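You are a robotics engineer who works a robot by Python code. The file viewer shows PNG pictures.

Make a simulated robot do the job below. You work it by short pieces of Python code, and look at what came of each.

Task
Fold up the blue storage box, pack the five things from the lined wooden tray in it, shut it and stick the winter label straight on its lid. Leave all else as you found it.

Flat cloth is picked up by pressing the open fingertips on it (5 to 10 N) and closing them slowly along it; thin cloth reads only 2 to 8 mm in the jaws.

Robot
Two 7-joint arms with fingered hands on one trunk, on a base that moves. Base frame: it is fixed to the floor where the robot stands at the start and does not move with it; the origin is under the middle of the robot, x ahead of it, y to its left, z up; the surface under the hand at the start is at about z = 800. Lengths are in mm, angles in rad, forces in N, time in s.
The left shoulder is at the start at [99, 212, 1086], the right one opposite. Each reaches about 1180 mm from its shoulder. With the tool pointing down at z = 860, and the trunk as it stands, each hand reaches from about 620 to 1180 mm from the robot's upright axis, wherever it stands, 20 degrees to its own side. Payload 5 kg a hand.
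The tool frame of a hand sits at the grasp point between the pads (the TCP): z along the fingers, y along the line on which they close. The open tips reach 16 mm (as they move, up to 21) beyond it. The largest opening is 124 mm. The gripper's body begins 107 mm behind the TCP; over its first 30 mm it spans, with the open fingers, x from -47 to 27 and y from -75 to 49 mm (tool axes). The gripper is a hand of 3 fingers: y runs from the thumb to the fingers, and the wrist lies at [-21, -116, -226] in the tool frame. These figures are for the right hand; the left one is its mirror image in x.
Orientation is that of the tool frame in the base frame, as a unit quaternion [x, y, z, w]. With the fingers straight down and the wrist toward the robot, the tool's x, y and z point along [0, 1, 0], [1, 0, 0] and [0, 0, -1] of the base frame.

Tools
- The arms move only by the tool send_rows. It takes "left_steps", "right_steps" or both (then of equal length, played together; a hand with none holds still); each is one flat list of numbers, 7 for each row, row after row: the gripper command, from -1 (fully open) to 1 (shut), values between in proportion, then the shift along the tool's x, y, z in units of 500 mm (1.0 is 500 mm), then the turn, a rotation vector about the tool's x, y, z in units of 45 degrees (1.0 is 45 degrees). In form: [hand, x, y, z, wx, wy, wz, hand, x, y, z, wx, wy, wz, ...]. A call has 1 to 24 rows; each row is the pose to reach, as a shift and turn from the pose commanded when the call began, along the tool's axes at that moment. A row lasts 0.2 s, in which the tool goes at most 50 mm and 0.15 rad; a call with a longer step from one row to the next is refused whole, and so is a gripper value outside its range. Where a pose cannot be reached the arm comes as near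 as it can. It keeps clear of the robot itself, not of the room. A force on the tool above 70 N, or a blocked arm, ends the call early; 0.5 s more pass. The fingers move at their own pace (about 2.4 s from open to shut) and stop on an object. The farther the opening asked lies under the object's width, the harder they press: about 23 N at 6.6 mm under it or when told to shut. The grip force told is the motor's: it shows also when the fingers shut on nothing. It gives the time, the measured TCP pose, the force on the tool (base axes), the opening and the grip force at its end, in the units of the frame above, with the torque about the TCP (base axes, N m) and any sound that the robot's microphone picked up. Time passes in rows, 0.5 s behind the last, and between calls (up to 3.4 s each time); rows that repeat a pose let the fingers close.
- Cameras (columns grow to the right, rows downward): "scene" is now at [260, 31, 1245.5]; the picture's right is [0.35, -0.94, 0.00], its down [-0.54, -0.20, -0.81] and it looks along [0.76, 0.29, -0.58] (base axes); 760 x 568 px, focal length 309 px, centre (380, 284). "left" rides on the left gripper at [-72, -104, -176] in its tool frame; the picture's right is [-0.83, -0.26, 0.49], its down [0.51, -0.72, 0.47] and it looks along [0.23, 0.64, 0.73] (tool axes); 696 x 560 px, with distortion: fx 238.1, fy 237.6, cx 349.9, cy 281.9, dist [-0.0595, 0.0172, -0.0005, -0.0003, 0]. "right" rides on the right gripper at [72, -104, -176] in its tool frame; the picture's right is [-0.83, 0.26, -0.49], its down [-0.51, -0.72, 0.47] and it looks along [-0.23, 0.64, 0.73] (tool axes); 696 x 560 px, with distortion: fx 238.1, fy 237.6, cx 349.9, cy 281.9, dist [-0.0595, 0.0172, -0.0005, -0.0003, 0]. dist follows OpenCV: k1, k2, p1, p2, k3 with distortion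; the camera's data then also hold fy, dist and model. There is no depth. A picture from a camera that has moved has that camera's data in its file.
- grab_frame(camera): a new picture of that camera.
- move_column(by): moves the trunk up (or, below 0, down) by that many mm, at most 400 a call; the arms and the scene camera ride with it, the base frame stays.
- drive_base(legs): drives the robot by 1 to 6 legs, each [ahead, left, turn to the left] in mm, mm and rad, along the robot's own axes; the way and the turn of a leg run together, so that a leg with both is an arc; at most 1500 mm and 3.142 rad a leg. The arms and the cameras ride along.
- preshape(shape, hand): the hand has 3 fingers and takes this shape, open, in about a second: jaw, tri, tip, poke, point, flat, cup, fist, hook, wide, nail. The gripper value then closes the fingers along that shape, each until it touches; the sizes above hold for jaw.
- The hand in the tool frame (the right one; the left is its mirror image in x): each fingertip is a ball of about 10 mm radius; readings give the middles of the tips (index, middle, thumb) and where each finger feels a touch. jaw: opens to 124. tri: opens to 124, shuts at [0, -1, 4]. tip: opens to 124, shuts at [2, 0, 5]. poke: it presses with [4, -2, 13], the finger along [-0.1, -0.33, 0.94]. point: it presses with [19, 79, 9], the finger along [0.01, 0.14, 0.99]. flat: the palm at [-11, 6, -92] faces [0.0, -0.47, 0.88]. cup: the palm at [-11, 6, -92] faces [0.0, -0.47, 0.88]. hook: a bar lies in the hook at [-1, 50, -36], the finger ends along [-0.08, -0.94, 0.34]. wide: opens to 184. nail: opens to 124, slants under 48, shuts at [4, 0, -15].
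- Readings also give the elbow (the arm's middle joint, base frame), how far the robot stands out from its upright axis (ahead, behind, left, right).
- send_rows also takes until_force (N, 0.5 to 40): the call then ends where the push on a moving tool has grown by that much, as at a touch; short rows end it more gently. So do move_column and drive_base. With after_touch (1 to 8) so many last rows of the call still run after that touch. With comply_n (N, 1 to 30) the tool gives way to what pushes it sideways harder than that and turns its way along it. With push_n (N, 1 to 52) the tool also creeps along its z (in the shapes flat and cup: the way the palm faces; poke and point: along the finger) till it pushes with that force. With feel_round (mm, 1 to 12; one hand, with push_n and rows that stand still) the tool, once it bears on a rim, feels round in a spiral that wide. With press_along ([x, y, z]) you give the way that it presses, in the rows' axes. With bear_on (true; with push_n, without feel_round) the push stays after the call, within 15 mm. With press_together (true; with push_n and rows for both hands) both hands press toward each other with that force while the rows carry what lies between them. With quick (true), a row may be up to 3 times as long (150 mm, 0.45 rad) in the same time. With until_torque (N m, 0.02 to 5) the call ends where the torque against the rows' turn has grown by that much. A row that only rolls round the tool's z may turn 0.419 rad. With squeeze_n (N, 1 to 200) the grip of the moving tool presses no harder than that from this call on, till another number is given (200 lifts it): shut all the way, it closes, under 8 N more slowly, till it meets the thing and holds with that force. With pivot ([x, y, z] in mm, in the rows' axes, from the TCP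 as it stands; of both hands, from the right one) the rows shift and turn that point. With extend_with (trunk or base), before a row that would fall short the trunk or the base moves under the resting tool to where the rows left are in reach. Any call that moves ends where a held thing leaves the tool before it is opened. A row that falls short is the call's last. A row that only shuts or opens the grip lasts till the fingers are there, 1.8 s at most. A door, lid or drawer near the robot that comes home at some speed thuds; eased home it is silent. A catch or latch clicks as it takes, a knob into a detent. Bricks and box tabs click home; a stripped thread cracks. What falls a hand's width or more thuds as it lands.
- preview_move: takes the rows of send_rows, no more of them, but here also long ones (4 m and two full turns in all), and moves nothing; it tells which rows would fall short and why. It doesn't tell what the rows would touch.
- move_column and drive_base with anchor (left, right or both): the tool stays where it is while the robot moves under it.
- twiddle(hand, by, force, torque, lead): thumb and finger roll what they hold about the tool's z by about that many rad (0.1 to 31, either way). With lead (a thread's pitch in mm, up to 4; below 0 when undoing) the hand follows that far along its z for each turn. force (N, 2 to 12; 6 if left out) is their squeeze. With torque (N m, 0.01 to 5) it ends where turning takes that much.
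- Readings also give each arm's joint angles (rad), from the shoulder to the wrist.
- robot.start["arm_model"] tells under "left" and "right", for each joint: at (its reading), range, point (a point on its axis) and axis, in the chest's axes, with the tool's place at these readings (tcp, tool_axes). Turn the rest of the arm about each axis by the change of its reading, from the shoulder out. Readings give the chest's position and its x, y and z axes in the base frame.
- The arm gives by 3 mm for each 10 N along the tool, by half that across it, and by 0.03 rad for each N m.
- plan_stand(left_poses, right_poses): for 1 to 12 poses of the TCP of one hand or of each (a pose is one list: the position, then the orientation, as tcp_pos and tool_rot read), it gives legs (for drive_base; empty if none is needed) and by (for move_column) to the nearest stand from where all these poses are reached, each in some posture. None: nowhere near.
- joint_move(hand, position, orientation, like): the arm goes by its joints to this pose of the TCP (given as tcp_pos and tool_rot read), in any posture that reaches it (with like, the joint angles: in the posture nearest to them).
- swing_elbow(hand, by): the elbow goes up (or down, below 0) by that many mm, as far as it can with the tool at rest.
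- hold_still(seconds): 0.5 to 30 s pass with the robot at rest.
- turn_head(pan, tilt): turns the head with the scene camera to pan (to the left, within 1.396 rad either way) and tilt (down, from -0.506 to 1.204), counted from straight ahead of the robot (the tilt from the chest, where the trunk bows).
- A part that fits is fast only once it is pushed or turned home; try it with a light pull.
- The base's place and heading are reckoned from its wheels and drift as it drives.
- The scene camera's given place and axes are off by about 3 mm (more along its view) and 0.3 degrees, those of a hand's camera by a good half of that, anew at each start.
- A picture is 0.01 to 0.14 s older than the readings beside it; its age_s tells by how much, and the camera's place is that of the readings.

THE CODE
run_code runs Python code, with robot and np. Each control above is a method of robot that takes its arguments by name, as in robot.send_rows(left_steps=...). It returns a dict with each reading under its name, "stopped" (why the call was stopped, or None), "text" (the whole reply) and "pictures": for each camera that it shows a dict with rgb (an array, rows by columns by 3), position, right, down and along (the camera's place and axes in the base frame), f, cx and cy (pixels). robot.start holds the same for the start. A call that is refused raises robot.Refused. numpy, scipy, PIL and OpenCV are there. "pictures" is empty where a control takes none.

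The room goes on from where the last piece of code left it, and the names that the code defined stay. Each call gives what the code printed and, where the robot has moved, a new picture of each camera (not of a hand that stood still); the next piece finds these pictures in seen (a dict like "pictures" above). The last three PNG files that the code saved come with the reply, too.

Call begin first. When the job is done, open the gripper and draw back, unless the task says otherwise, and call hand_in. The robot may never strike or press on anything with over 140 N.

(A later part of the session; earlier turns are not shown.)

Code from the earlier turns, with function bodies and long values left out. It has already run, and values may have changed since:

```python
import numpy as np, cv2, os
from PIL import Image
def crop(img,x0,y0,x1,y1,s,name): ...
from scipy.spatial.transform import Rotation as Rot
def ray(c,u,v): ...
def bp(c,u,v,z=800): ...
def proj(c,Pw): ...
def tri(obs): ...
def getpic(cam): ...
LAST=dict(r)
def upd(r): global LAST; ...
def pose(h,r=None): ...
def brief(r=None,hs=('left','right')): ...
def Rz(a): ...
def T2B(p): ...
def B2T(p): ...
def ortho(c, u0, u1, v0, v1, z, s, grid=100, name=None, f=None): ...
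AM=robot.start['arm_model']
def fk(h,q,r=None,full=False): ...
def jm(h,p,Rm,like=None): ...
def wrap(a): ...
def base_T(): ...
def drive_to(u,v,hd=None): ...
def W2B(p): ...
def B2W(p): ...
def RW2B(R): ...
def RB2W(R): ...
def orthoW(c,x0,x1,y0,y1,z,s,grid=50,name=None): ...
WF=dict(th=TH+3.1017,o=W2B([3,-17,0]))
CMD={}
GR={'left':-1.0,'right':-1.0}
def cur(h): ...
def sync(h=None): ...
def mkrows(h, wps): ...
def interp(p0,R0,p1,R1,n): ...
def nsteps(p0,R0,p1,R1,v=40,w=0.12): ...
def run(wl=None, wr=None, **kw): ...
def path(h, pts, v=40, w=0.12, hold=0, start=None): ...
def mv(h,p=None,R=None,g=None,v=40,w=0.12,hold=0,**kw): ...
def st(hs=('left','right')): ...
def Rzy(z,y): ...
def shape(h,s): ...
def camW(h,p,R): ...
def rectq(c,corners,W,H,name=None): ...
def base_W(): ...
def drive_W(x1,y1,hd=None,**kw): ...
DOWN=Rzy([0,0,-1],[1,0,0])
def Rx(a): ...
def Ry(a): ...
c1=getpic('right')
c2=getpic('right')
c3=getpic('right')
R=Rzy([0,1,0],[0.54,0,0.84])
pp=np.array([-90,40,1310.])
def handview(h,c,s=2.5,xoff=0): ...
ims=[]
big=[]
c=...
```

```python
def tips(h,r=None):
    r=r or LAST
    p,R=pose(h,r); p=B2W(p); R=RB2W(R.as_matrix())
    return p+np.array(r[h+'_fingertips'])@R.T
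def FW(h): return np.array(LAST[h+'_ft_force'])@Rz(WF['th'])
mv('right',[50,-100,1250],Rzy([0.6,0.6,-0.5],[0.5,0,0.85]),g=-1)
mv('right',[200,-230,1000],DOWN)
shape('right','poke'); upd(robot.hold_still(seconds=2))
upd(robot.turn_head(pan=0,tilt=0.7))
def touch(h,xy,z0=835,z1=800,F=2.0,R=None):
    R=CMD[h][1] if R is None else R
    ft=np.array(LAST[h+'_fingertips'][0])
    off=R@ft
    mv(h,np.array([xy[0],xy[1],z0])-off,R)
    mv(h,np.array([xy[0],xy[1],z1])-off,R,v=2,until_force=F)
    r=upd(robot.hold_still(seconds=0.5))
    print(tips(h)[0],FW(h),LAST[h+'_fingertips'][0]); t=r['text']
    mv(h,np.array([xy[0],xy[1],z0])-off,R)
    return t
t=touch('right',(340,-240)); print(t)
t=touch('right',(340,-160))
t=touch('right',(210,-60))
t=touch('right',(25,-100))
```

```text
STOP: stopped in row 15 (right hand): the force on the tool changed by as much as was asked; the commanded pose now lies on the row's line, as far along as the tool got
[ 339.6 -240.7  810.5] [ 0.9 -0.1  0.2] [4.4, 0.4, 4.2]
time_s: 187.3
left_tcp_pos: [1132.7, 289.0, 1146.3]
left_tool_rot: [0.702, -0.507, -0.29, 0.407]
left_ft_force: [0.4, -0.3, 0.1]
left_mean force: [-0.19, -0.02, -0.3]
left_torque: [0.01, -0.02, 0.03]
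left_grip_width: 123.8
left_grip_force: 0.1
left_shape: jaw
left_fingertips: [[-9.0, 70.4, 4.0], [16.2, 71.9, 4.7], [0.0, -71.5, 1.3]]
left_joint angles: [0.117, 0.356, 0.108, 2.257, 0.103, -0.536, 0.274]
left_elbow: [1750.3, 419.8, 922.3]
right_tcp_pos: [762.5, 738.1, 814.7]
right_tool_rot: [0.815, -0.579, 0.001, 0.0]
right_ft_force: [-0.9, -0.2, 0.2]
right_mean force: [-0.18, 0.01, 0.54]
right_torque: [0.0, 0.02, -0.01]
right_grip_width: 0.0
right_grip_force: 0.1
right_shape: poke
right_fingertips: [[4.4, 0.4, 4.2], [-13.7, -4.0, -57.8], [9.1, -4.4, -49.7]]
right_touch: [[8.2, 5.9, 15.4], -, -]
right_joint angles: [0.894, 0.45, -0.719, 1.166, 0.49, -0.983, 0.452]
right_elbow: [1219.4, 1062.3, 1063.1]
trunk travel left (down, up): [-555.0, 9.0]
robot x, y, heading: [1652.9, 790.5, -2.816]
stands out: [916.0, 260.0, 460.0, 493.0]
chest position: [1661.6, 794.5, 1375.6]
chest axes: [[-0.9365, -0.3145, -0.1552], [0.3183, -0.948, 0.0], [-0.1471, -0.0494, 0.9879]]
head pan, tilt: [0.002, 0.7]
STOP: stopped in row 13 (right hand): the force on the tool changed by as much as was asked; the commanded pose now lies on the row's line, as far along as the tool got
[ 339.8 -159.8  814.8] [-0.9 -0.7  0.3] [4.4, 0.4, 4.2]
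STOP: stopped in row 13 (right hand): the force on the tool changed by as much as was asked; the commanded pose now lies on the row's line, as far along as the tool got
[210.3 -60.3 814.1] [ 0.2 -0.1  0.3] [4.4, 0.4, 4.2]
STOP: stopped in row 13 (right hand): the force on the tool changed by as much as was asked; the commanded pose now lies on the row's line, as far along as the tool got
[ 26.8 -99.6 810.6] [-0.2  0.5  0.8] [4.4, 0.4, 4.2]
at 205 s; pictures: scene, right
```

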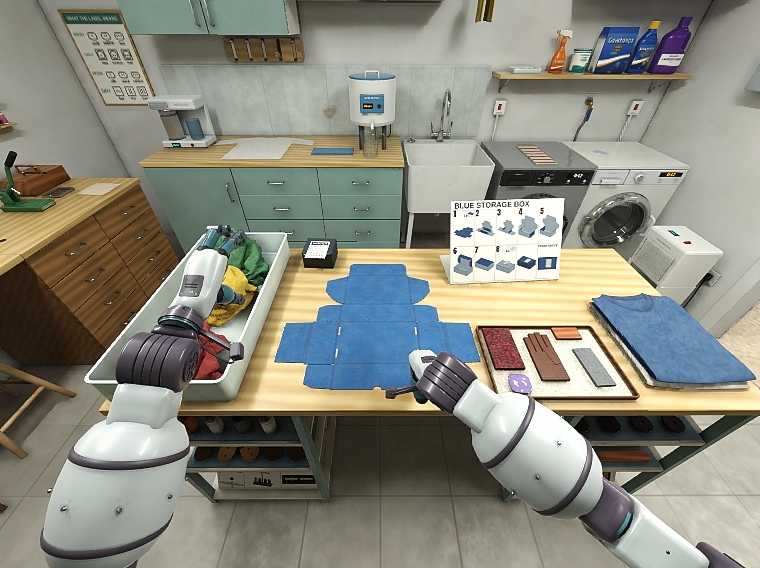

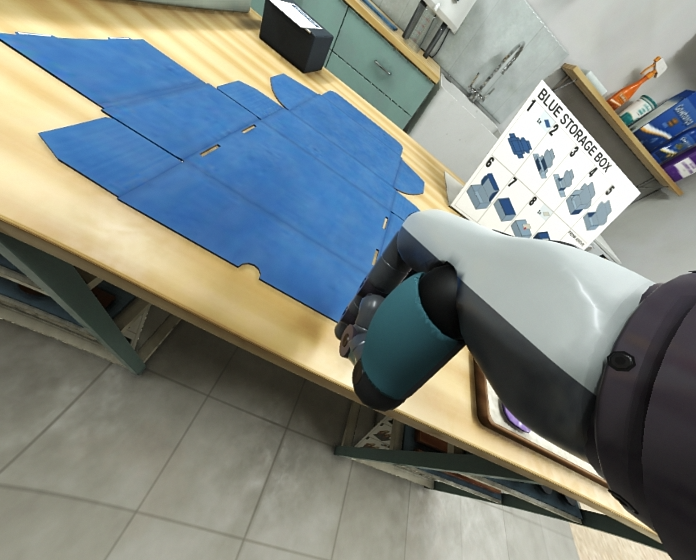

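```python
def shape(h,s,wait=2.0):
    r=upd(robot.preshape(shape=s,hand=h)); GR[h]=-1.0
    if wait: r=upd(robot.hold_still(seconds=wait))
    return r
sync('right')
mv('right',[100,-150,1050],DOWN)
mv('right',[50,-50,1280],Rzy([0.6,0.8,-0.2],[0.3,0,0.95]))
R=Rzy([0,1,0],[0.54,0,0.84]); mv('right',pp,R)
upd(robot.turn_head(pan=0,tilt=0.45))
ims=[]
for s_,g in [('poke',-1),('point',-1),('hook',-1),('jaw',-1),('jaw',0.3),('wide',-1)]:
    if LAST['right_shape']!=s_: shape('right',s_,3)
    if g!=-1: mv('right',g=g,hold=10)
    c=getpic('scene')
    ims.append(handview('right',c,2)); print(s_,g,LAST['right_fingertips'],LAST['right_grip_width'])
Image.fromarray(np.vstack([np.hstack(ims[:3]),np.hstack(ims[3:6])])).save('a.png')
```

```text
poke -1 [[4.4, 0.4, 4.2], [-13.7, -4.0, -57.8], [9.1, -4.4, -49.7]] 0.0
point -1 [[19.3, 77.0, 0.8], [-13.5, -9.4, -70.2], [22.8, 36.8, -31.5]] 0.0
hook -1 [[12.1, 41.9, -20.4], [-14.1, 47.0, -12.0], [62.2, 59.1, -52.5]] 39.9
jaw -1 [[9.7, 71.0, 3.7], [-15.4, 71.1, 5.0], [0.8, -72.3, 2.4]] 117.3
jaw 0.3 [[8.0, 31.6, 5.2], [-15.0, 30.3, 5.1], [-0.5, -33.0, 3.5]] 43.2
wide -1 [[8.7, 101.4, -18.5], [-16.1, 101.6, -18.3], [0.6, -103.5, -19.8]] 183.6
at 233 s; pictures: scene, right, a.png
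```

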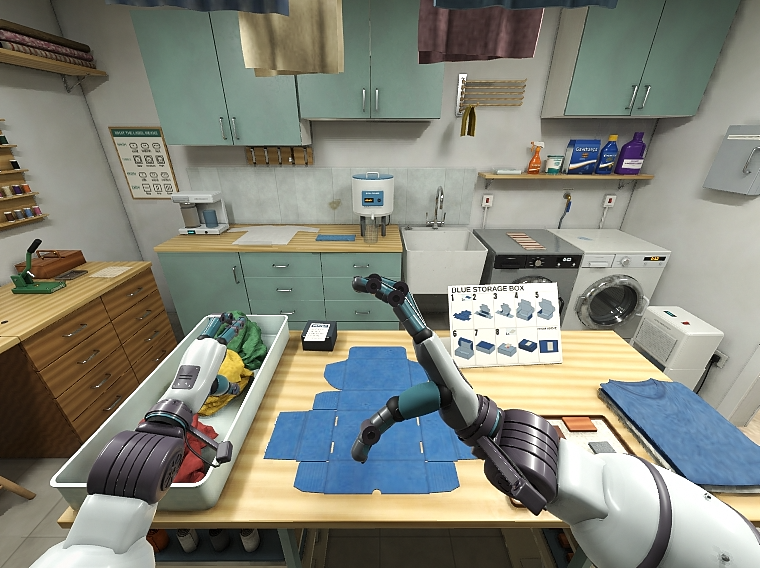

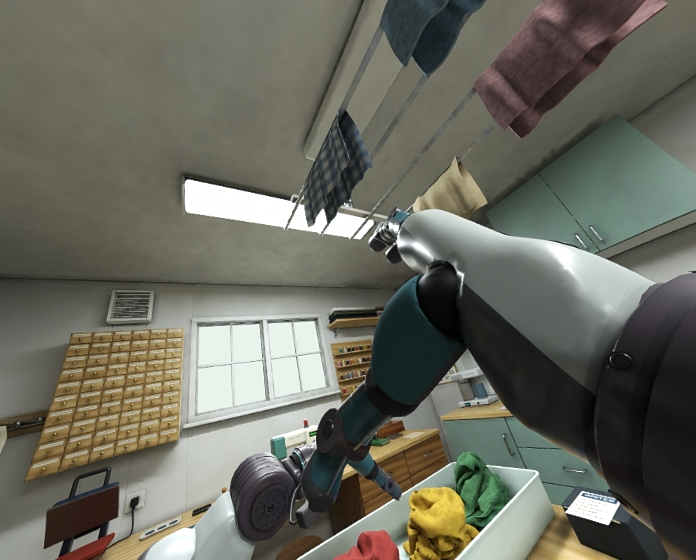

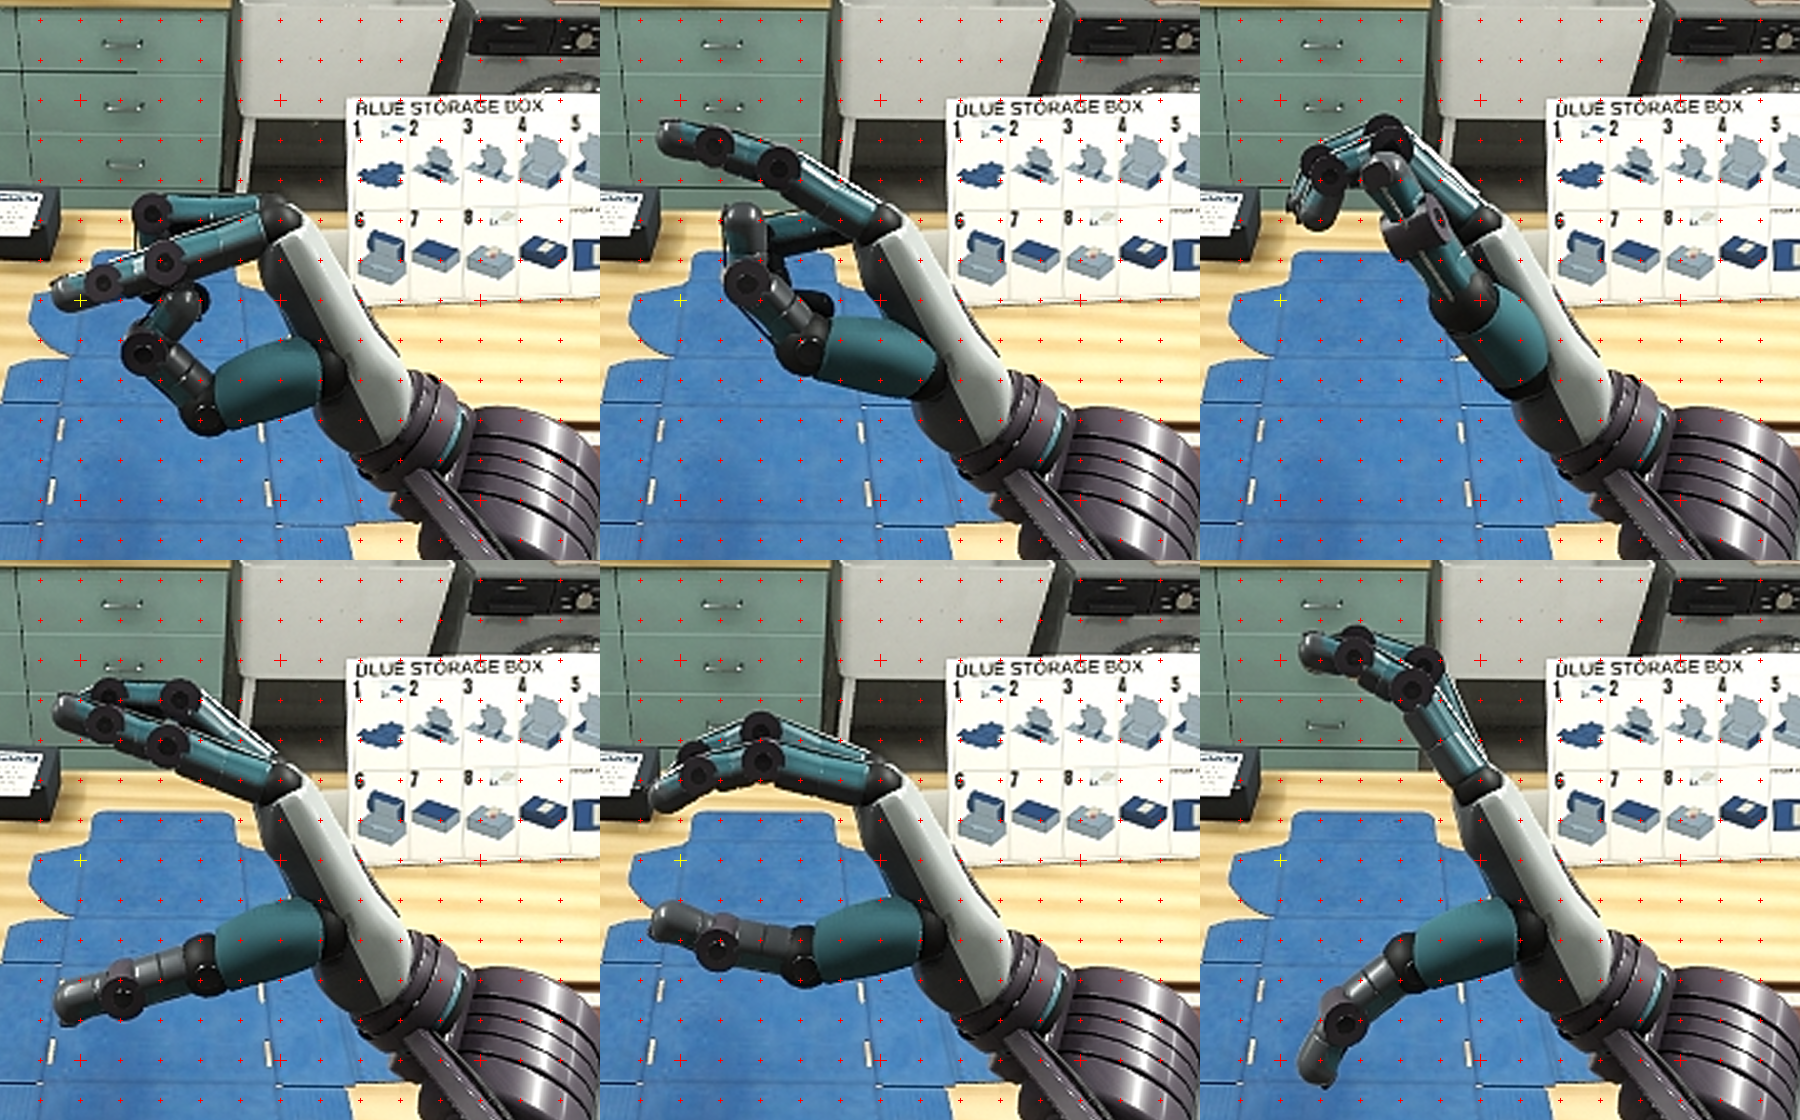

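```python
from scipy.optimize import least_squares, minimize
IM,MM,TC=(12,40,-98),(-14,42,-97),(10,-37,-122)
curlM=[(-14,42,-36),(-14,5,-36),(-14,-4,-58)]
HS={
'poke':([(7,16,-42),(5,6,-11),(4.4,0.4,4.2)],curlM,[(8,-56,-62),(8,-27,-32),(9,-4,-50)]),
'fist':([(10,42,-38),(10,5,-36),(10,-4,-58)],curlM,[(15,-45,-62),(15,-22,-26),(15,5,-24)]),
'point':([(17,64,-48),(19,74,-17),(19.3,77,0.8)],[(-14,32,-35),(-14,-3,-47),(-13,-9,-70)],[(28,-23,-61),(26,7,-33),(23,37,-31)]),
'hook':([(12,76,-54),(12,61,-24),(12,42,-20)],[(-14,83,-51),(-14,68,-19),(-14,47,-12)],[(45,0,-92),(58,35,-70),(62,59,-52)]),
'jaw-1':([(10,55,-43),(10,66,-12),(9,71,4)],[(-15,80,-50),(-15,81,-15),(-15.5,72,5)],[(5,-54,-62),(2,-68,-21),(0.5,-72,2)]),
'jaw.3':([(9,47,-41),(8,40,-9),(8,31.5,5)],[(-15,64,-40),(-15,50,-8),(-15,31,5)],[(4,-54,-61),(1,-43,-19),(0,-33,3.5)]),
'jaw1':([(9,28,-41),(9,16,-10),(8,10,5)],[(-15,48,-36),(-15,30,-7),(-16,10,5)],[(4,-42,-58),(2,-22,-19),(0,-11,4)]),
'wide':([(9,83,-66),(9,99,-37),(9,101,-18)],[(-16,97,-72),(-16,108,-38),(-16,101,-18)],[(4,-51,-64),(2,-82,-32),(0,-103,-20)]),
'flat':([(14,82,-61),(15,105,-40),(16,117.5,-29.4)],[(-14,87,-60),(-15,115,-36),(-15,130,-24)],[(42,5,-97),(48,48,-72),(52,70,-58)]),
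'nail':([(6,68,-47),(4,52,-19),(3,32,-14)],curlM,[(4,-56,-64),(3,-58,-21),(3,-33,-17)]),
}
def hand_spheres(h,s,g=-1):
    if s in('jaw','tip','tri'):
        a,b,t=('jaw-1','jaw.3',(g+1)/1.3) if g<0.3 else ('jaw.3','jaw1',(g-0.3)/0.7)
        F=[np.array(x)*(1-t)+np.array(y)*t for x,y in zip(HS[a],HS[b])]
        if s=='tip': F[1]=np.array(curlM)
    else: F=[np.array(x,float) for x in HS[s]]
    S=[];N=[]
    def cap(a,b,r0,r1,nm,step=6):
        a=np.array(a,float);b=np.array(b,float);n=int(np.linalg.norm(b-a)/step)+1
        for k in range(n+1): S.append([*(a+(b-a)*k/n),r0+(r1-r0)*k/n]);N.append(nm)
    for f,m,nm in((F[0],IM,'idx'),(F[1],MM,'mid')):
        cap(m,f[0],11,11,nm+'1');cap(f[0],f[1],11,10.5,nm+'2');cap(f[1],f[2],10,10,nm+'3')
    f=F[2]; cap(TC,f[0],19,15,'th1');cap(f[0],f[1],12,12,'th2');cap(f[1],f[2],11,10.5,'th3')
    for x in(-20,10): cap((x,32,-106),(x,-10,-120),16,20,'palm',10); cap((x,-10,-120),(x*0.6-4,-52,-145),20,26,'palm',10)
    cap((-8,-70,-168),(-12,-85,-190),32,32,'flange',15)
    cap((-45,-108,-218),(3,-108,-218),48,48,'drum',20)
    cap((25,-80,-168),(72,-108,-181),9,9,'cam',10); cap((74,-108,-182),(74,-108,-182),20,20,'cam')
    S=np.array(S)
    if h=='left': S[:,0]*=-1
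    return S,np.array(N)
def Hm(R=np.eye(3),t=(0,0,0)):
    M=np.eye(4);M[:3,:3]=R;M[:3,3]=t;return M
# each panel: local a = outward from hinge, b = along hinge, c = inner normal
def hinge(o,a,ang):
    a=np.array([a[0],a[1],0.]);c=np.array([0,0,1.]);b=np.cross(c,a)
    return Hm(np.stack([a,b,c],1),[o[0],o[1],0])@Hm(Ry(-np.radians(ang)))
def rect(L,w0,w1=None):
    w1=w0 if w1 is None else w1
    return [(0,-w0),(L,-w1),(L,w1),(0,w0)]
BOX=dict(x=212.5,y=0,th=0,z=801,F=0,B=0,lid=0,tuck=0,dL=0,dR=0,eFL=0,eFR=0,eBL=0,eBR=0,sL=0,sR=0,pL=0,pR=0,iL=0,iR=0)
def panels(b=None,**kw):
    b={**(b or BOX),**kw}
    T0=Hm(Rz(b['th'])@Ry(np.radians(b.get('pitch',0)))@Rx(np.radians(b.get('roll',0))),[b['x'],b['y'],b['z']]); O={}
    O['base']=(T0,[(-83,-128),(83,-128),(83,128),(-83,128)])
    TF=T0@hinge((-83,0),(-1,0),b['F']); O['F']=(TF,rect(85,126))
    TB=T0@hinge((83,0),(1,0),b['B']); O['B']=(TB,rect(84,126))
    ear=[(0,3),(74,3),(77,6),(77,67),(52,79),(0,82)]
    for nm,T,sg in(('eFL',TF,-1),('eFR',TF,1),('eBL',TB,1),('eBR',TB,-1)):
        O[nm]=(T@hinge((0,126*sg),(0,sg),b[nm]),[(a,-sg*s) for a,s in ear])
    for k,sg in(('L',1),('R',-1)):
        T1=T0@hinge((0,128*sg),(0,sg),b['s'+k]); O['s'+k]=(T1,rect(85.5,84))
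        T2=T1@hinge((85.5,0),(1,0),b['p'+k]); O['p'+k]=(T2,rect(6,79.5))
        T3=T2@hinge((6,0),(1,0),b['i'+k]); O['i'+k]=(T3,rect(82.5,79.5,76.5))
    TL=TB@hinge((84,0),(1,0),b['lid']); O['lid']=(TL,rect(162,119))
    O['tuck']=(TL@hinge((162,0),(1,0),b['tuck']),[(0,-114),(58,-112),(72,-106),(78,-92),(78,92),(72,106),(58,112),(0,114)])
    df=[(0,2),(12,4),(38,20),(58,45),(75,71),(75,128),(0,155)]
    for nm,sg in(('dL',1),('dR',-1)):
        O[nm]=(TL@hinge((0,119*sg),(0,sg),b[nm]),[(a,-sg*s) for a,s in df])
    return O
def pp_(name,a,b_,c=0,bx=None,**kw):
    T=panels(bx,**kw)[name][0]; return (T@np.array([a,b_,c,1.]))[:3]
def polydist(Pn,poly):
    poly=np.array(poly,float);A=poly;Bq=np.roll(poly,-1,0);E=Bq-A
    d=Pn[:,None,:2]-A[None];t=np.clip((d*E).sum(2)/(E*E).sum(1),0,1)
    dist=np.linalg.norm(d-t[...,None]*E,axis=2).min(1)
    cr=E[None,:,0]*d[...,1]-E[None,:,1]*d[...,0]; ins=(cr>=0).all(1)|(cr<=0).all(1)
    return np.hypot(np.where(ins,0,dist),Pn[:,2])
OBS={'table':((0,-1040,770),(745,700,799.5)),'basket':((15,375,799),(730,720,935)),'tray':((25,-700,799),(282,-314,822)),'disp':((545,175,799),(700,300,885))}
def boxdist(Pn,lo,hi):
    d=np.maximum(np.array(lo)-Pn,Pn-np.array(hi)); return np.linalg.norm(np.maximum(d,0),axis=1)+np.minimum(d.max(1),0)
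STAND=(Hm(np.stack([np.array([0.48,0.04,0.876]),np.array([-0.08,0.997,0]),np.cross([0.48,0.04,0.876],[-0.08,0.997,0])],1),[510,-485,800]),rect(305,215))
def hs_world(h,s,g,p,R):
    S,N=hand_spheres(h,s,g); return np.array(p)+S[:,:3]@R.T,S[:,3],N
def clear(h,s,g,p,R,bx=None,other=None,lim=12,**kw):
    C,r,N=hs_world(h,s,g,p,R); out={}
    Pn=panels(bx,**kw); Pn['stand']=STAND
    for k,(T,poly) in Pn.items():
        d=polydist((C-T[:3,3])@T[:3,:3],poly)-r-1.2; i=d.argmin()
        if d[i]<lim: out[k]=(round(float(d[i]),1),str(N[i]))
    for k,(lo,hi) in OBS.items():
        d=boxdist(C,lo,hi)-r; i=d.argmin()
        if d[i]<lim: out[k]=(round(float(d[i]),1),str(N[i]))
    if other is not None:
        C2,r2,N2=other; d=np.linalg.norm(C[:,None]-C2[None],axis=2)-r[:,None]-r2[None]; i,j=np.unravel_index(d.argmin(),d.shape)
        if d[i,j]<lim+25: out['hand']=(round(float(d[i,j]),1),str(N[i]),str(N2[j]))
    return out
def hs_now(h): return hs_world(h,LAST[h+'_shape'],GR[h],*cur(h))
def ik(h,p,R,q0=None,r=None):
    q0=np.array(LAST[h+'_joint angles'] if q0 is None else q0,float); rg=np.array(AM[h]['range'])
    pb=W2B(p);Rb=RW2B(R)
    def f(q):
        a,b=fk(h,q,r); return np.r_[(a-pb),200*Rot.from_matrix(Rb.T@b).as_rotvec(),1.0*(q-q0)]
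    s=least_squares(f,np.clip(q0,rg[:,0]+.06,rg[:,1]-.06),bounds=(rg[:,0]+.05,rg[:,1]-.05))
    _,_,pts,_=fk(h,s.x,r,True)
    return s.x,float(np.linalg.norm(s.fun[:6])),B2W(pts[3]),B2W(pts[5])
def overlay(c,bx=None,s=3,roi=None,name=None,draw=True,hands=(),**kw):
    Pn=panels(bx,**kw); segs=[]
    for k,(T,poly) in Pn.items():
        q=np.array(poly+[poly[0]],float); q=np.concatenate([np.linspace(q[i],q[i+1],8) for i in range(len(q)-1)])
        segs.append(proj(c,W2B(np.c_[q,np.zeros(len(q))]@T[:3,:3].T+T[:3,3])))
    H,W=c['rgb'].shape[:2]
    if roi is None:
        a=np.concatenate(segs); a=a[(a[:,0]>-1e3)]; roi=(max(0,int(a[:,0].min())-25),max(0,int(a[:,1].min())-25),min(W,int(a[:,0].max())+25),min(H,int(a[:,1].max())+25))
    x0,y0,x1,y1=roi
    im=cv2.resize(c['rgb'][y0:y1,x0:x1],None,fx=s,fy=s,interpolation=cv2.INTER_CUBIC)
    if draw:
        for u in segs:
            if (np.abs(u)>3000).any(): continue
            cv2.polylines(im,[(((u-[x0,y0]+0.0)*s)*16).astype(np.int32)],False,(255,255,0),1,cv2.LINE_AA,4)
    if name: Image.fromarray(im).save(name)
    return im,roi
mv('right',[50,-50,1280],Rzy([0.6,0.8,-0.2],[0.3,0,0.95]))
mv('right',[150,-300,1100],DOWN)
shape('right','hook')
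upd(robot.turn_head(pan=0,tilt=0.7))
print(overlay(getpic('scene'),s=4,name='a.png')[1]); print(overlay(getpic('right'),s=2,name='b.png')[1])
```

```text
(247, 239, 506, 417)
(0, 123, 325, 437)
at 243 s; pictures: scene, right, a.png, b.png
```

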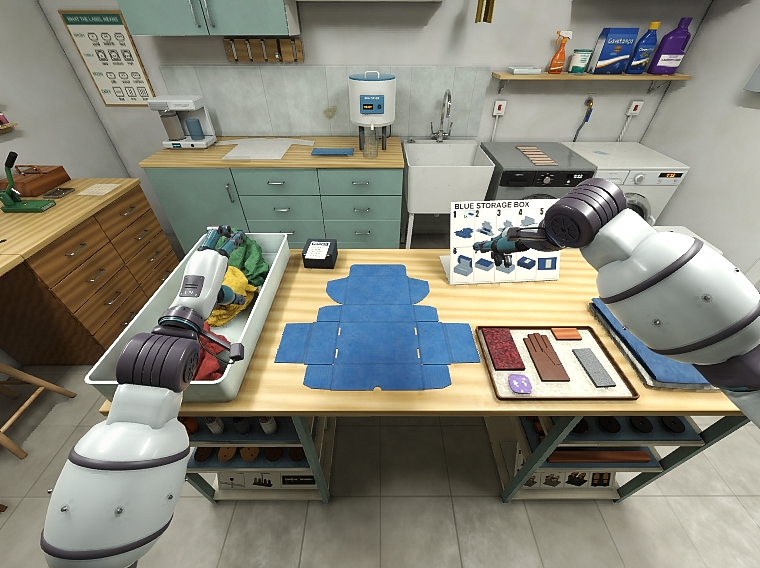

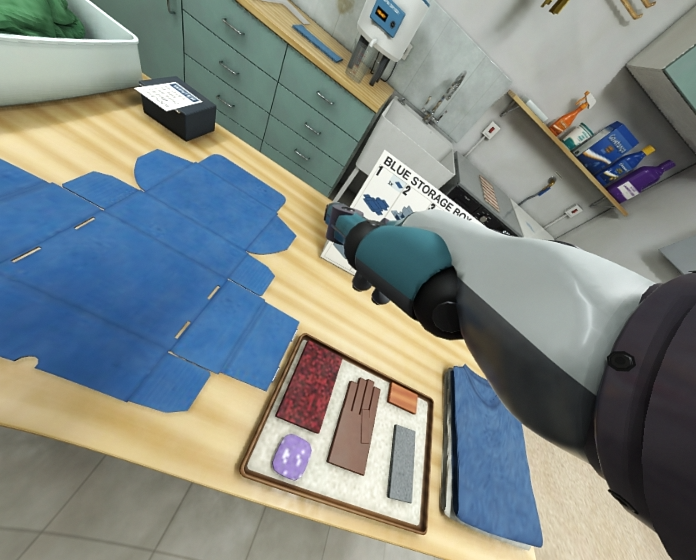

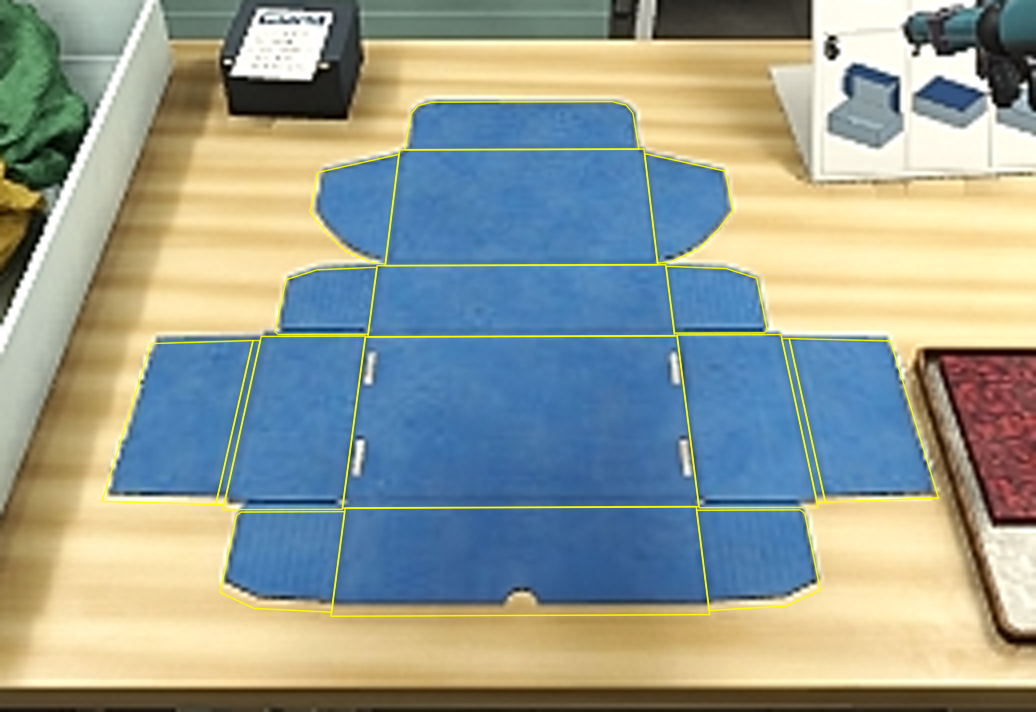

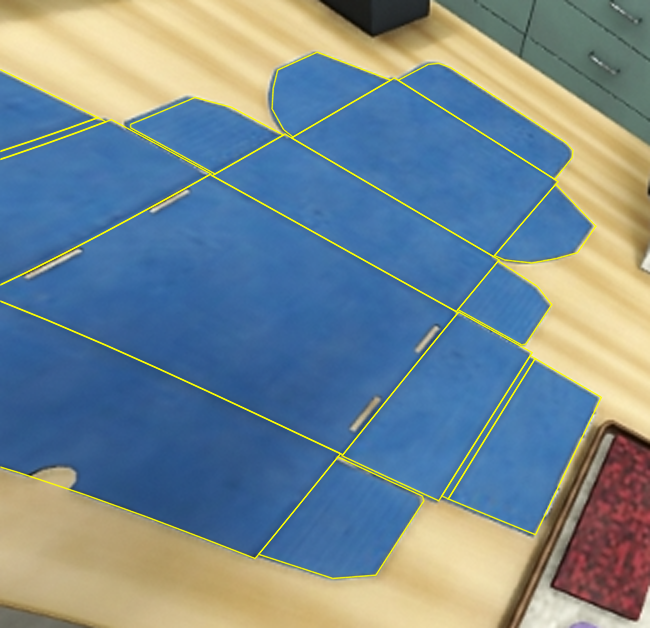

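```python
cr=getpic('right')
orthoW(cr,-60,60,-400,100,799.5,2.5,20,'a.png')
RL=Rzy([0,0,-1],[0.15,-1,0])
for p in ([225,40,817],[40,55,817]):
    q,e,el,wr=ik('left',np.array(p),RL); print(np.round(q,2).tolist(),e,el,wr, clear('left','jaw',-0.3,p,RL))
mv('left',[200,200,1080],Rzy([0.3,0,-1],[0.8,-0.6,0]),g=-0.3)
mv('left',[225,40,900],RL); st(['left']); print(tips('left'))
```

```text
[0.78, 0.12, -0.3, 1.15, 0.86, -1.48, -1.17] 0.01917495070166583 [-203.   249.5 1006.2] [ 228.9  157.6 1042.5] {'base': (-0.2, 'mid3'), 'table': (2.5, 'mid3')}
[0.46, 0.39, -0.46, 1.75, 1.0, -1.42, -0.87] 0.013302923211884978 [-341.5  373.   955.2] [  43.9  172.6 1042.5] {'F': (-0.2, 'mid3'), 'table': (2.5, 'mid3')}
left: p=[224.2  37.9 898. ] err=3.0/0.003 z=[-0.0, 0.0, -1.0] y=[0.15, -0.99, -0.0] F=[ 0.2 -0.4 -0.1] w=82.1 gf=0.0 jaw elb=[-157.9  361.3 1085. ]
[[223.  -13.  892.9]
 [246.9  -9.5 892.6]
 [216.2  88.3 894.1]]
at 248 s; pictures: scene, left, a.png
```

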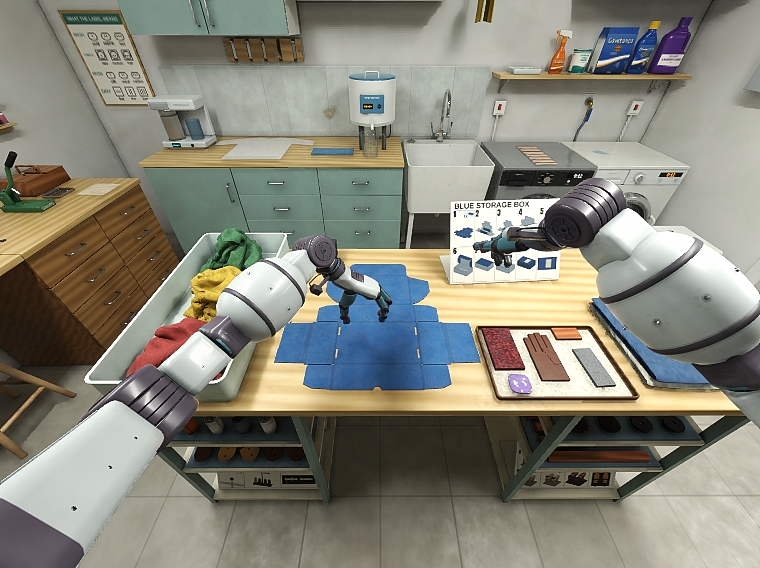

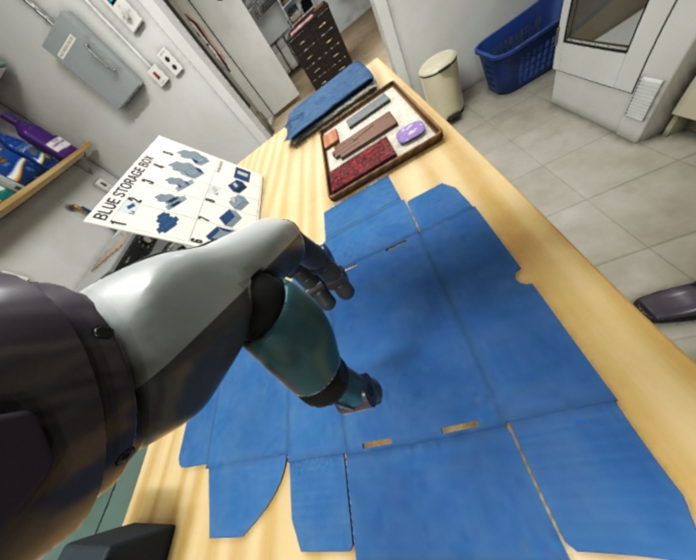

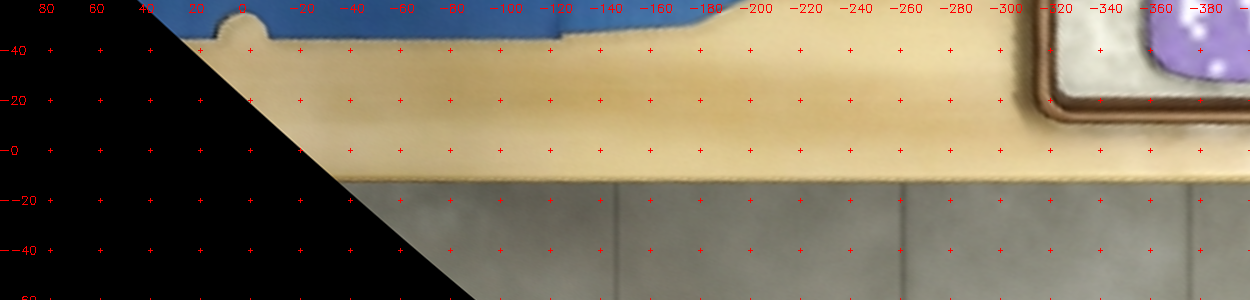

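```python
OBS['table']=((-12,-1040,770),(740,700,799.5)); OBS['tray']=((12,-700,799),(275,-312,822))
def tch(h):
    return [l for l in LAST['text'].split('\n') if l.startswith(h+'_touch')]
mv('left',[235,20,828],RL)
mv('left',[235,20,810],RL,v=2,until_force=2.5); st(['left']); print(tips('left'))
mv('left',hold=5,push_n=5); st(['left']); print(tips('left'))
p=CMD['left'][0]
mv('left',p+[-110,15,0],RL,v=8,push_n=5,bear_on=True); st(['left']); print(tips('left'))
BOX.update(x=102.5,y=15)
overlay(getpic('right'),s=2,name='b.png');
```

```text
STOP: stopped in row 7 (left hand): the force on the tool changed by as much as was asked; the commanded pose now lies on the row's line, as far along as the tool got
left: p=[235.   18.5 818.5] err=0.0/0.000 z=[-0.0, 0.0, -1.0] y=[0.15, -0.99, -0.0] F=[-0.4 -0.1  0.2] w=82.2 gf=0.1 jaw elb=[-159.9  322.4 1067.3]
['left_touch: [-, [10.1, 49.5, 14.8], -]', "stopped in row 7 (left hand): the force on the tool changed by as much as was asked; the commanded pose now lies on the row's line, as far along as the tool got"]
[[233.7 -32.3 813.4]
 [257.6 -28.8 813.1]
 [226.9  69.  814.6]]
left: p=[234.6  18.8 819.3] err=0.0/0.000 z=[0.0, -0.0, -1.0] y=[0.15, -0.99, 0.0] F=[-1.1 -0.7  5.1] w=82.4 gf=0.0 jaw elb=[-159.1  326.9 1065.6]
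['left_touch: [-, [11.3, 48.7, 15.6], -]']
[[233.1 -32.1 814.4]
 [257.6 -27.  815.6]
 [226.8  69.3 815.2]]
left: p=[125.1  35.5 819.2] err=0.0/0.000 z=[0.0, -0.0, -1.0] y=[0.15, -0.99, 0.0] F=[ 1.5 -1.5  4.8] w=83.0 gf=6.5 jaw elb=[-236.1  399.3 1030.1]
['left_touch: [-, [11.6, 50.1, 16.4], [-3.7, -58.6, 15.5]]']
[[124.  -15.4 814.3]
 [148.7 -10.6 815.1]
 [117.6  86.1 815.1]]
at 256 s; pictures: scene, left, b.png
```

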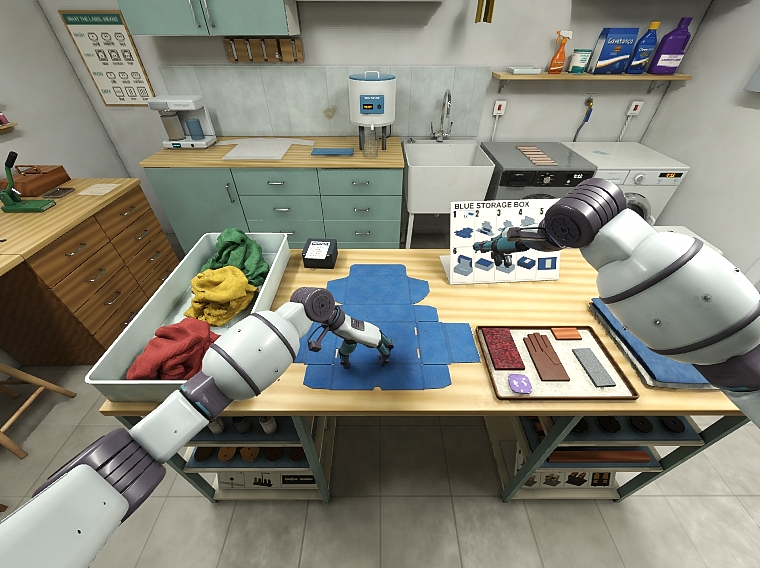

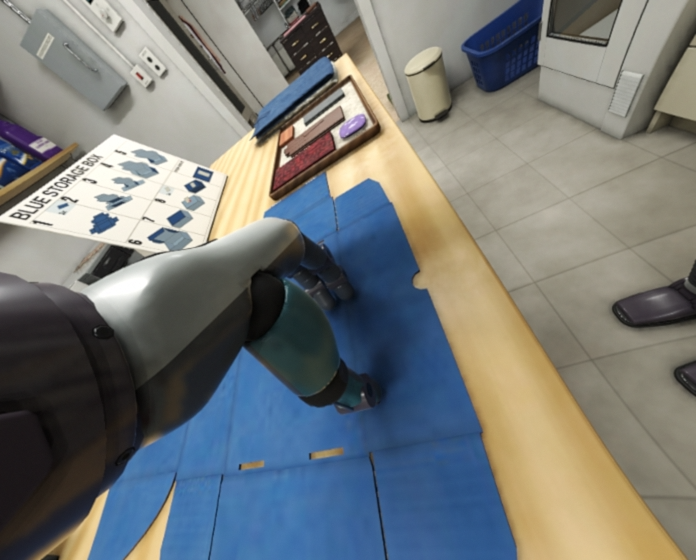

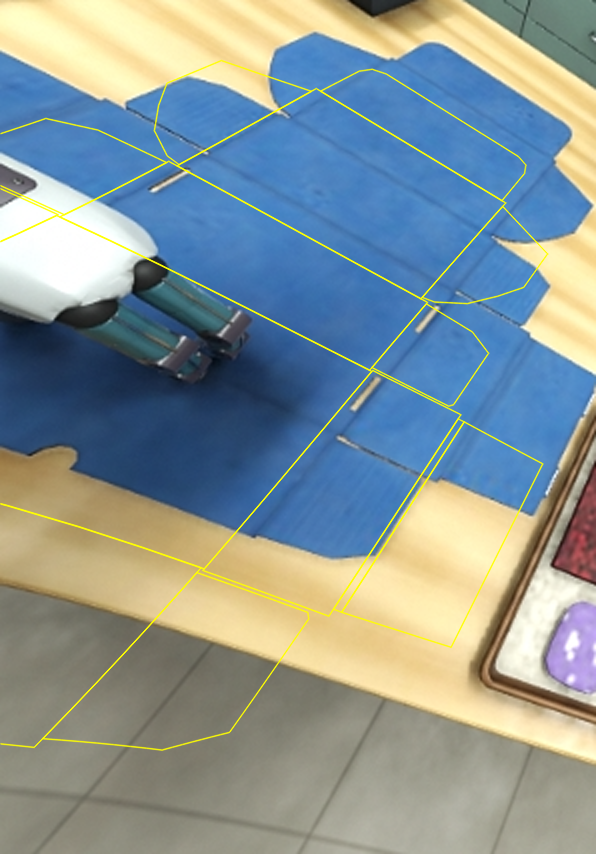

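```python
BOX.update(x=212.5,y=0)
mv('left',CMD['left'][0]+[0,0,25],g=-1,hold=4)
RD=Ry(-0.2)@Rzy([0,0,-1],[0,-1,0])
mv('left',[235,0,830],RD); print(tips('left'))
mv('left',[235,0,808],RD,v=2,until_force=2.5); st(['left'])
mv('left',hold=6,push_n=6); st(['left']); print(tips('left'))
p=CMD['left'][0]
mv('left',p+[-30,10,0],RD,v=6,push_n=6); st(['left']); print(tips('left'))
overlay(getpic('right'),s=2,name='b.png',x=182.5,y=10);
```

```text
[[227.5 -72.3 823.1]
 [251.6 -72.4 826.2]
 [235.   70.9 826.4]]
STOP: stopped in row 7 (left hand): the force on the tool changed by as much as was asked; the commanded pose now lies on the row's line, as far along as the tool got
left: p=[235.5  -1.5 817.4] err=0.0/0.000 z=[0.19, -0.0, -0.98] y=[0.0, -1.0, 0.0] F=[-0.1 -0.4  0.5] w=115.5 gf=0.2 jaw elb=[-173.   332.6 1052.5]
['left_touch: [[-10.1, 70.9, 12.2], -, -]', "stopped in row 7 (left hand): the force on the tool changed by as much as was asked; the commanded pose now lies on the row's line, as far along as the tool got"]
left: p=[235.8  -1.9 815.4] err=0.0/0.000 z=[0.19, -0.01, -0.98] y=[0.0, -1.0, 0.01] F=[ 0.7 -1.6  6.7] w=113.7 gf=0.0 jaw elb=[-173.1  329.  1050.7]
['left_touch: [[-13.1, 76.5, 11.2], -, -]']
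[[228.2 -72.3 811.8]
 [252.5 -73.8 814. ]
 [236.5  70.  813. ]]
left: p=[208.7   7.4 818.3] err=0.0/0.000 z=[0.2, -0.01, -0.98] y=[0.0, -1.0, 0.02] F=[ 3.7 -2.7 10.6] w=114.5 gf=0.0 jaw elb=[-196.7  355.7 1041.3]
['left_touch: [[-12.9, 67.3, 14.8], -, -]']
[[202.4 -52.8 811. ]
 [225.8 -64.2 817.8]
 [209.2  79.2 815.4]]
at 264 s; pictures: scene, left, b.png
```

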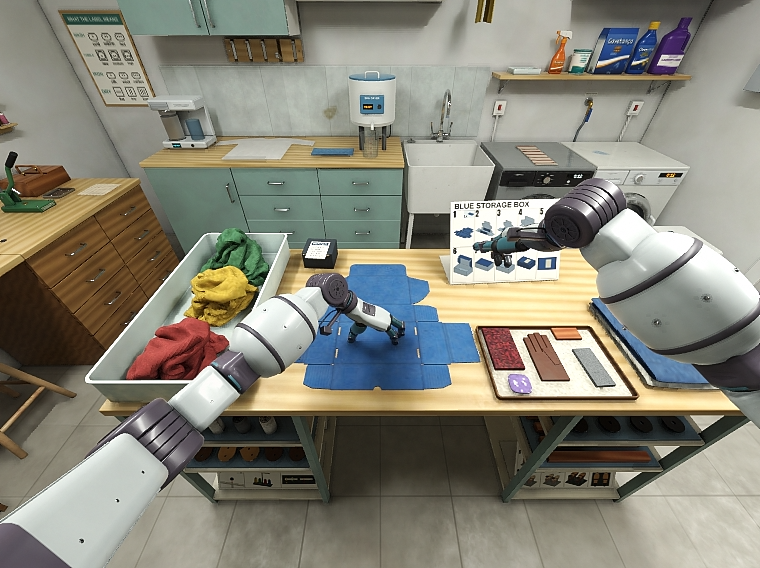

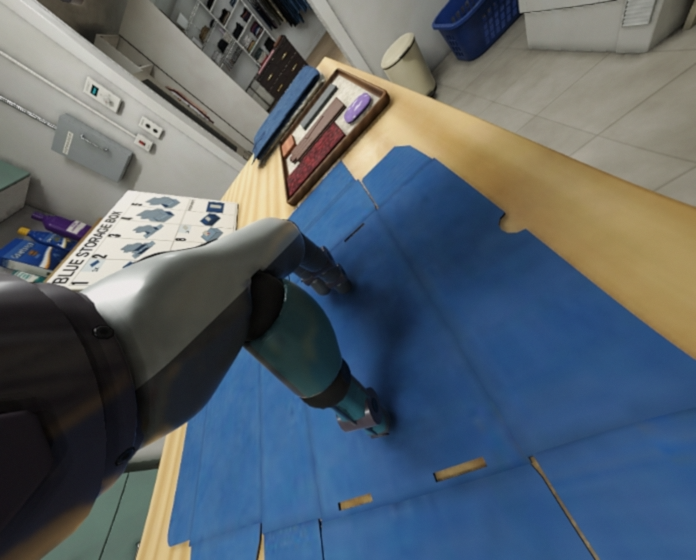

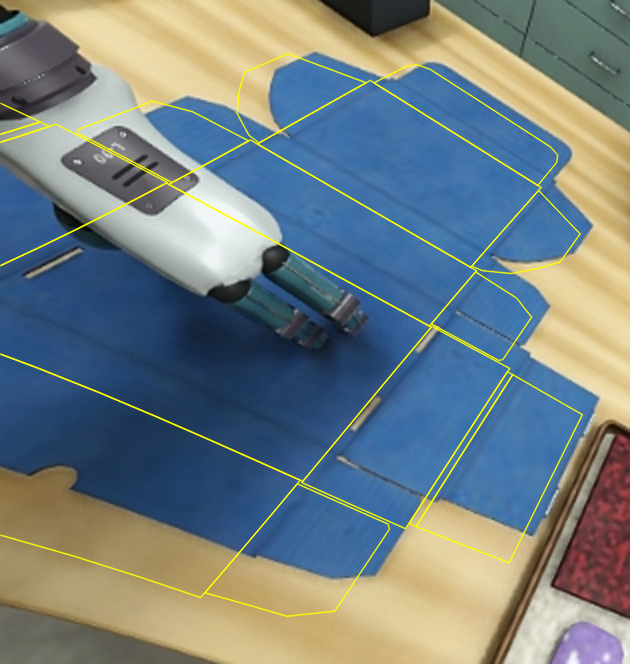

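```python
mv('left',CMD['left'][0]+[0,0,60])
mv('left',[100,30,930],DOWN)
shape('left','flat',2.5)
ft=np.array(LAST['left_fingertips']); print(ft)
RD=Rx(-0.17)@DOWN
print(ft@RD.T)
mid=(ft[0]+ft[1])/2
pD=np.array([190,0,826])-RD@mid
print(clear('left','flat',-1,pD-[0,0,14],RD))
mv('left',pD,RD); print(tips('left'))
mv('left',pD-[0,0,20],RD,v=2,until_force=2.5); st(['left'])
mv('left',hold=6,push_n=4,press_along=list(RD.T@[0,0,-1])); st(['left']); print(tips('left'))
p=CMD['left'][0]
mv('left',p+[-30,10,0],RD,v=6,push_n=4,press_along=list(RD.T@[0,0,-1])); st(['left']); print(tips('left'))
overlay(getpic('right'),s=2,name='b.png',x=182.5,y=10);
```

```text
[[-16.3 118.9 -30.7]
 [ 15.7 131.2 -23.8]
 [-50.6  68.9 -58. ]]
[[118.9 -10.9  33. ]
 [131.2  19.5  20.8]
 [ 68.9 -40.1  65.7]]
{'base': (-6.0, 'mid3'), 'table': (-3.3, 'mid3')}
[[180.8 -11.9 825. ]
 [193.4  18.8 813.8]
 [130.5 -41.7 856.6]]
STOP: stopped in row 6 (left hand): the force on the tool changed by as much as was asked; the commanded pose now lies on the row's line, as far along as the tool got
left: p=[ 62.   -1.8 787.5] err=0.0/0.000 z=[0.01, -0.14, -0.99] y=[1.0, -0.01, 0.02] F=[ 1.9 -0.2  4.7] w=119.0 gf=0.1 flat elb=[-399.3  323.7  922.9]
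['left_touch: [-, [16.1, 130.9, -16.1], -]', "stopped in row 6 (left hand): the force on the tool changed by as much as was asked; the commanded pose now lies on the row's line, as far along as the tool got"]
left: p=[ 61.7  -0.3 785.3] err=0.0/0.000 z=[0.01, -0.14, -0.99] y=[1.0, -0.01, 0.01] F=[0.1 1.1 3.8] w=119.0 gf=0.0 flat elb=[-396.8  319.8  919.8]
['left_touch: [-, [15.4, 132.7, -18.4], -]']
[[180.2 -13.2 819. ]
 [193.6  17.2 810.5]
 [129.7 -43.1 850.3]]
left: p=[ 32.7   8.5 787.4] err=0.0/0.000 z=[0.01, -0.17, -0.99] y=[1.0, -0.0, 0.01] F=[ 2.2 -0.4  4.8] w=119.0 gf=0.2 flat elb=[-426.6  337.6  916.9]
['left_touch: [-, [16.3, 132.4, -16.5], -]']
[[151.2  -2.9 821.7]
 [164.9  26.4 811.3]
 [100.7 -31.9 853.9]]
at 280 s; pictures: scene, left, b.png
```

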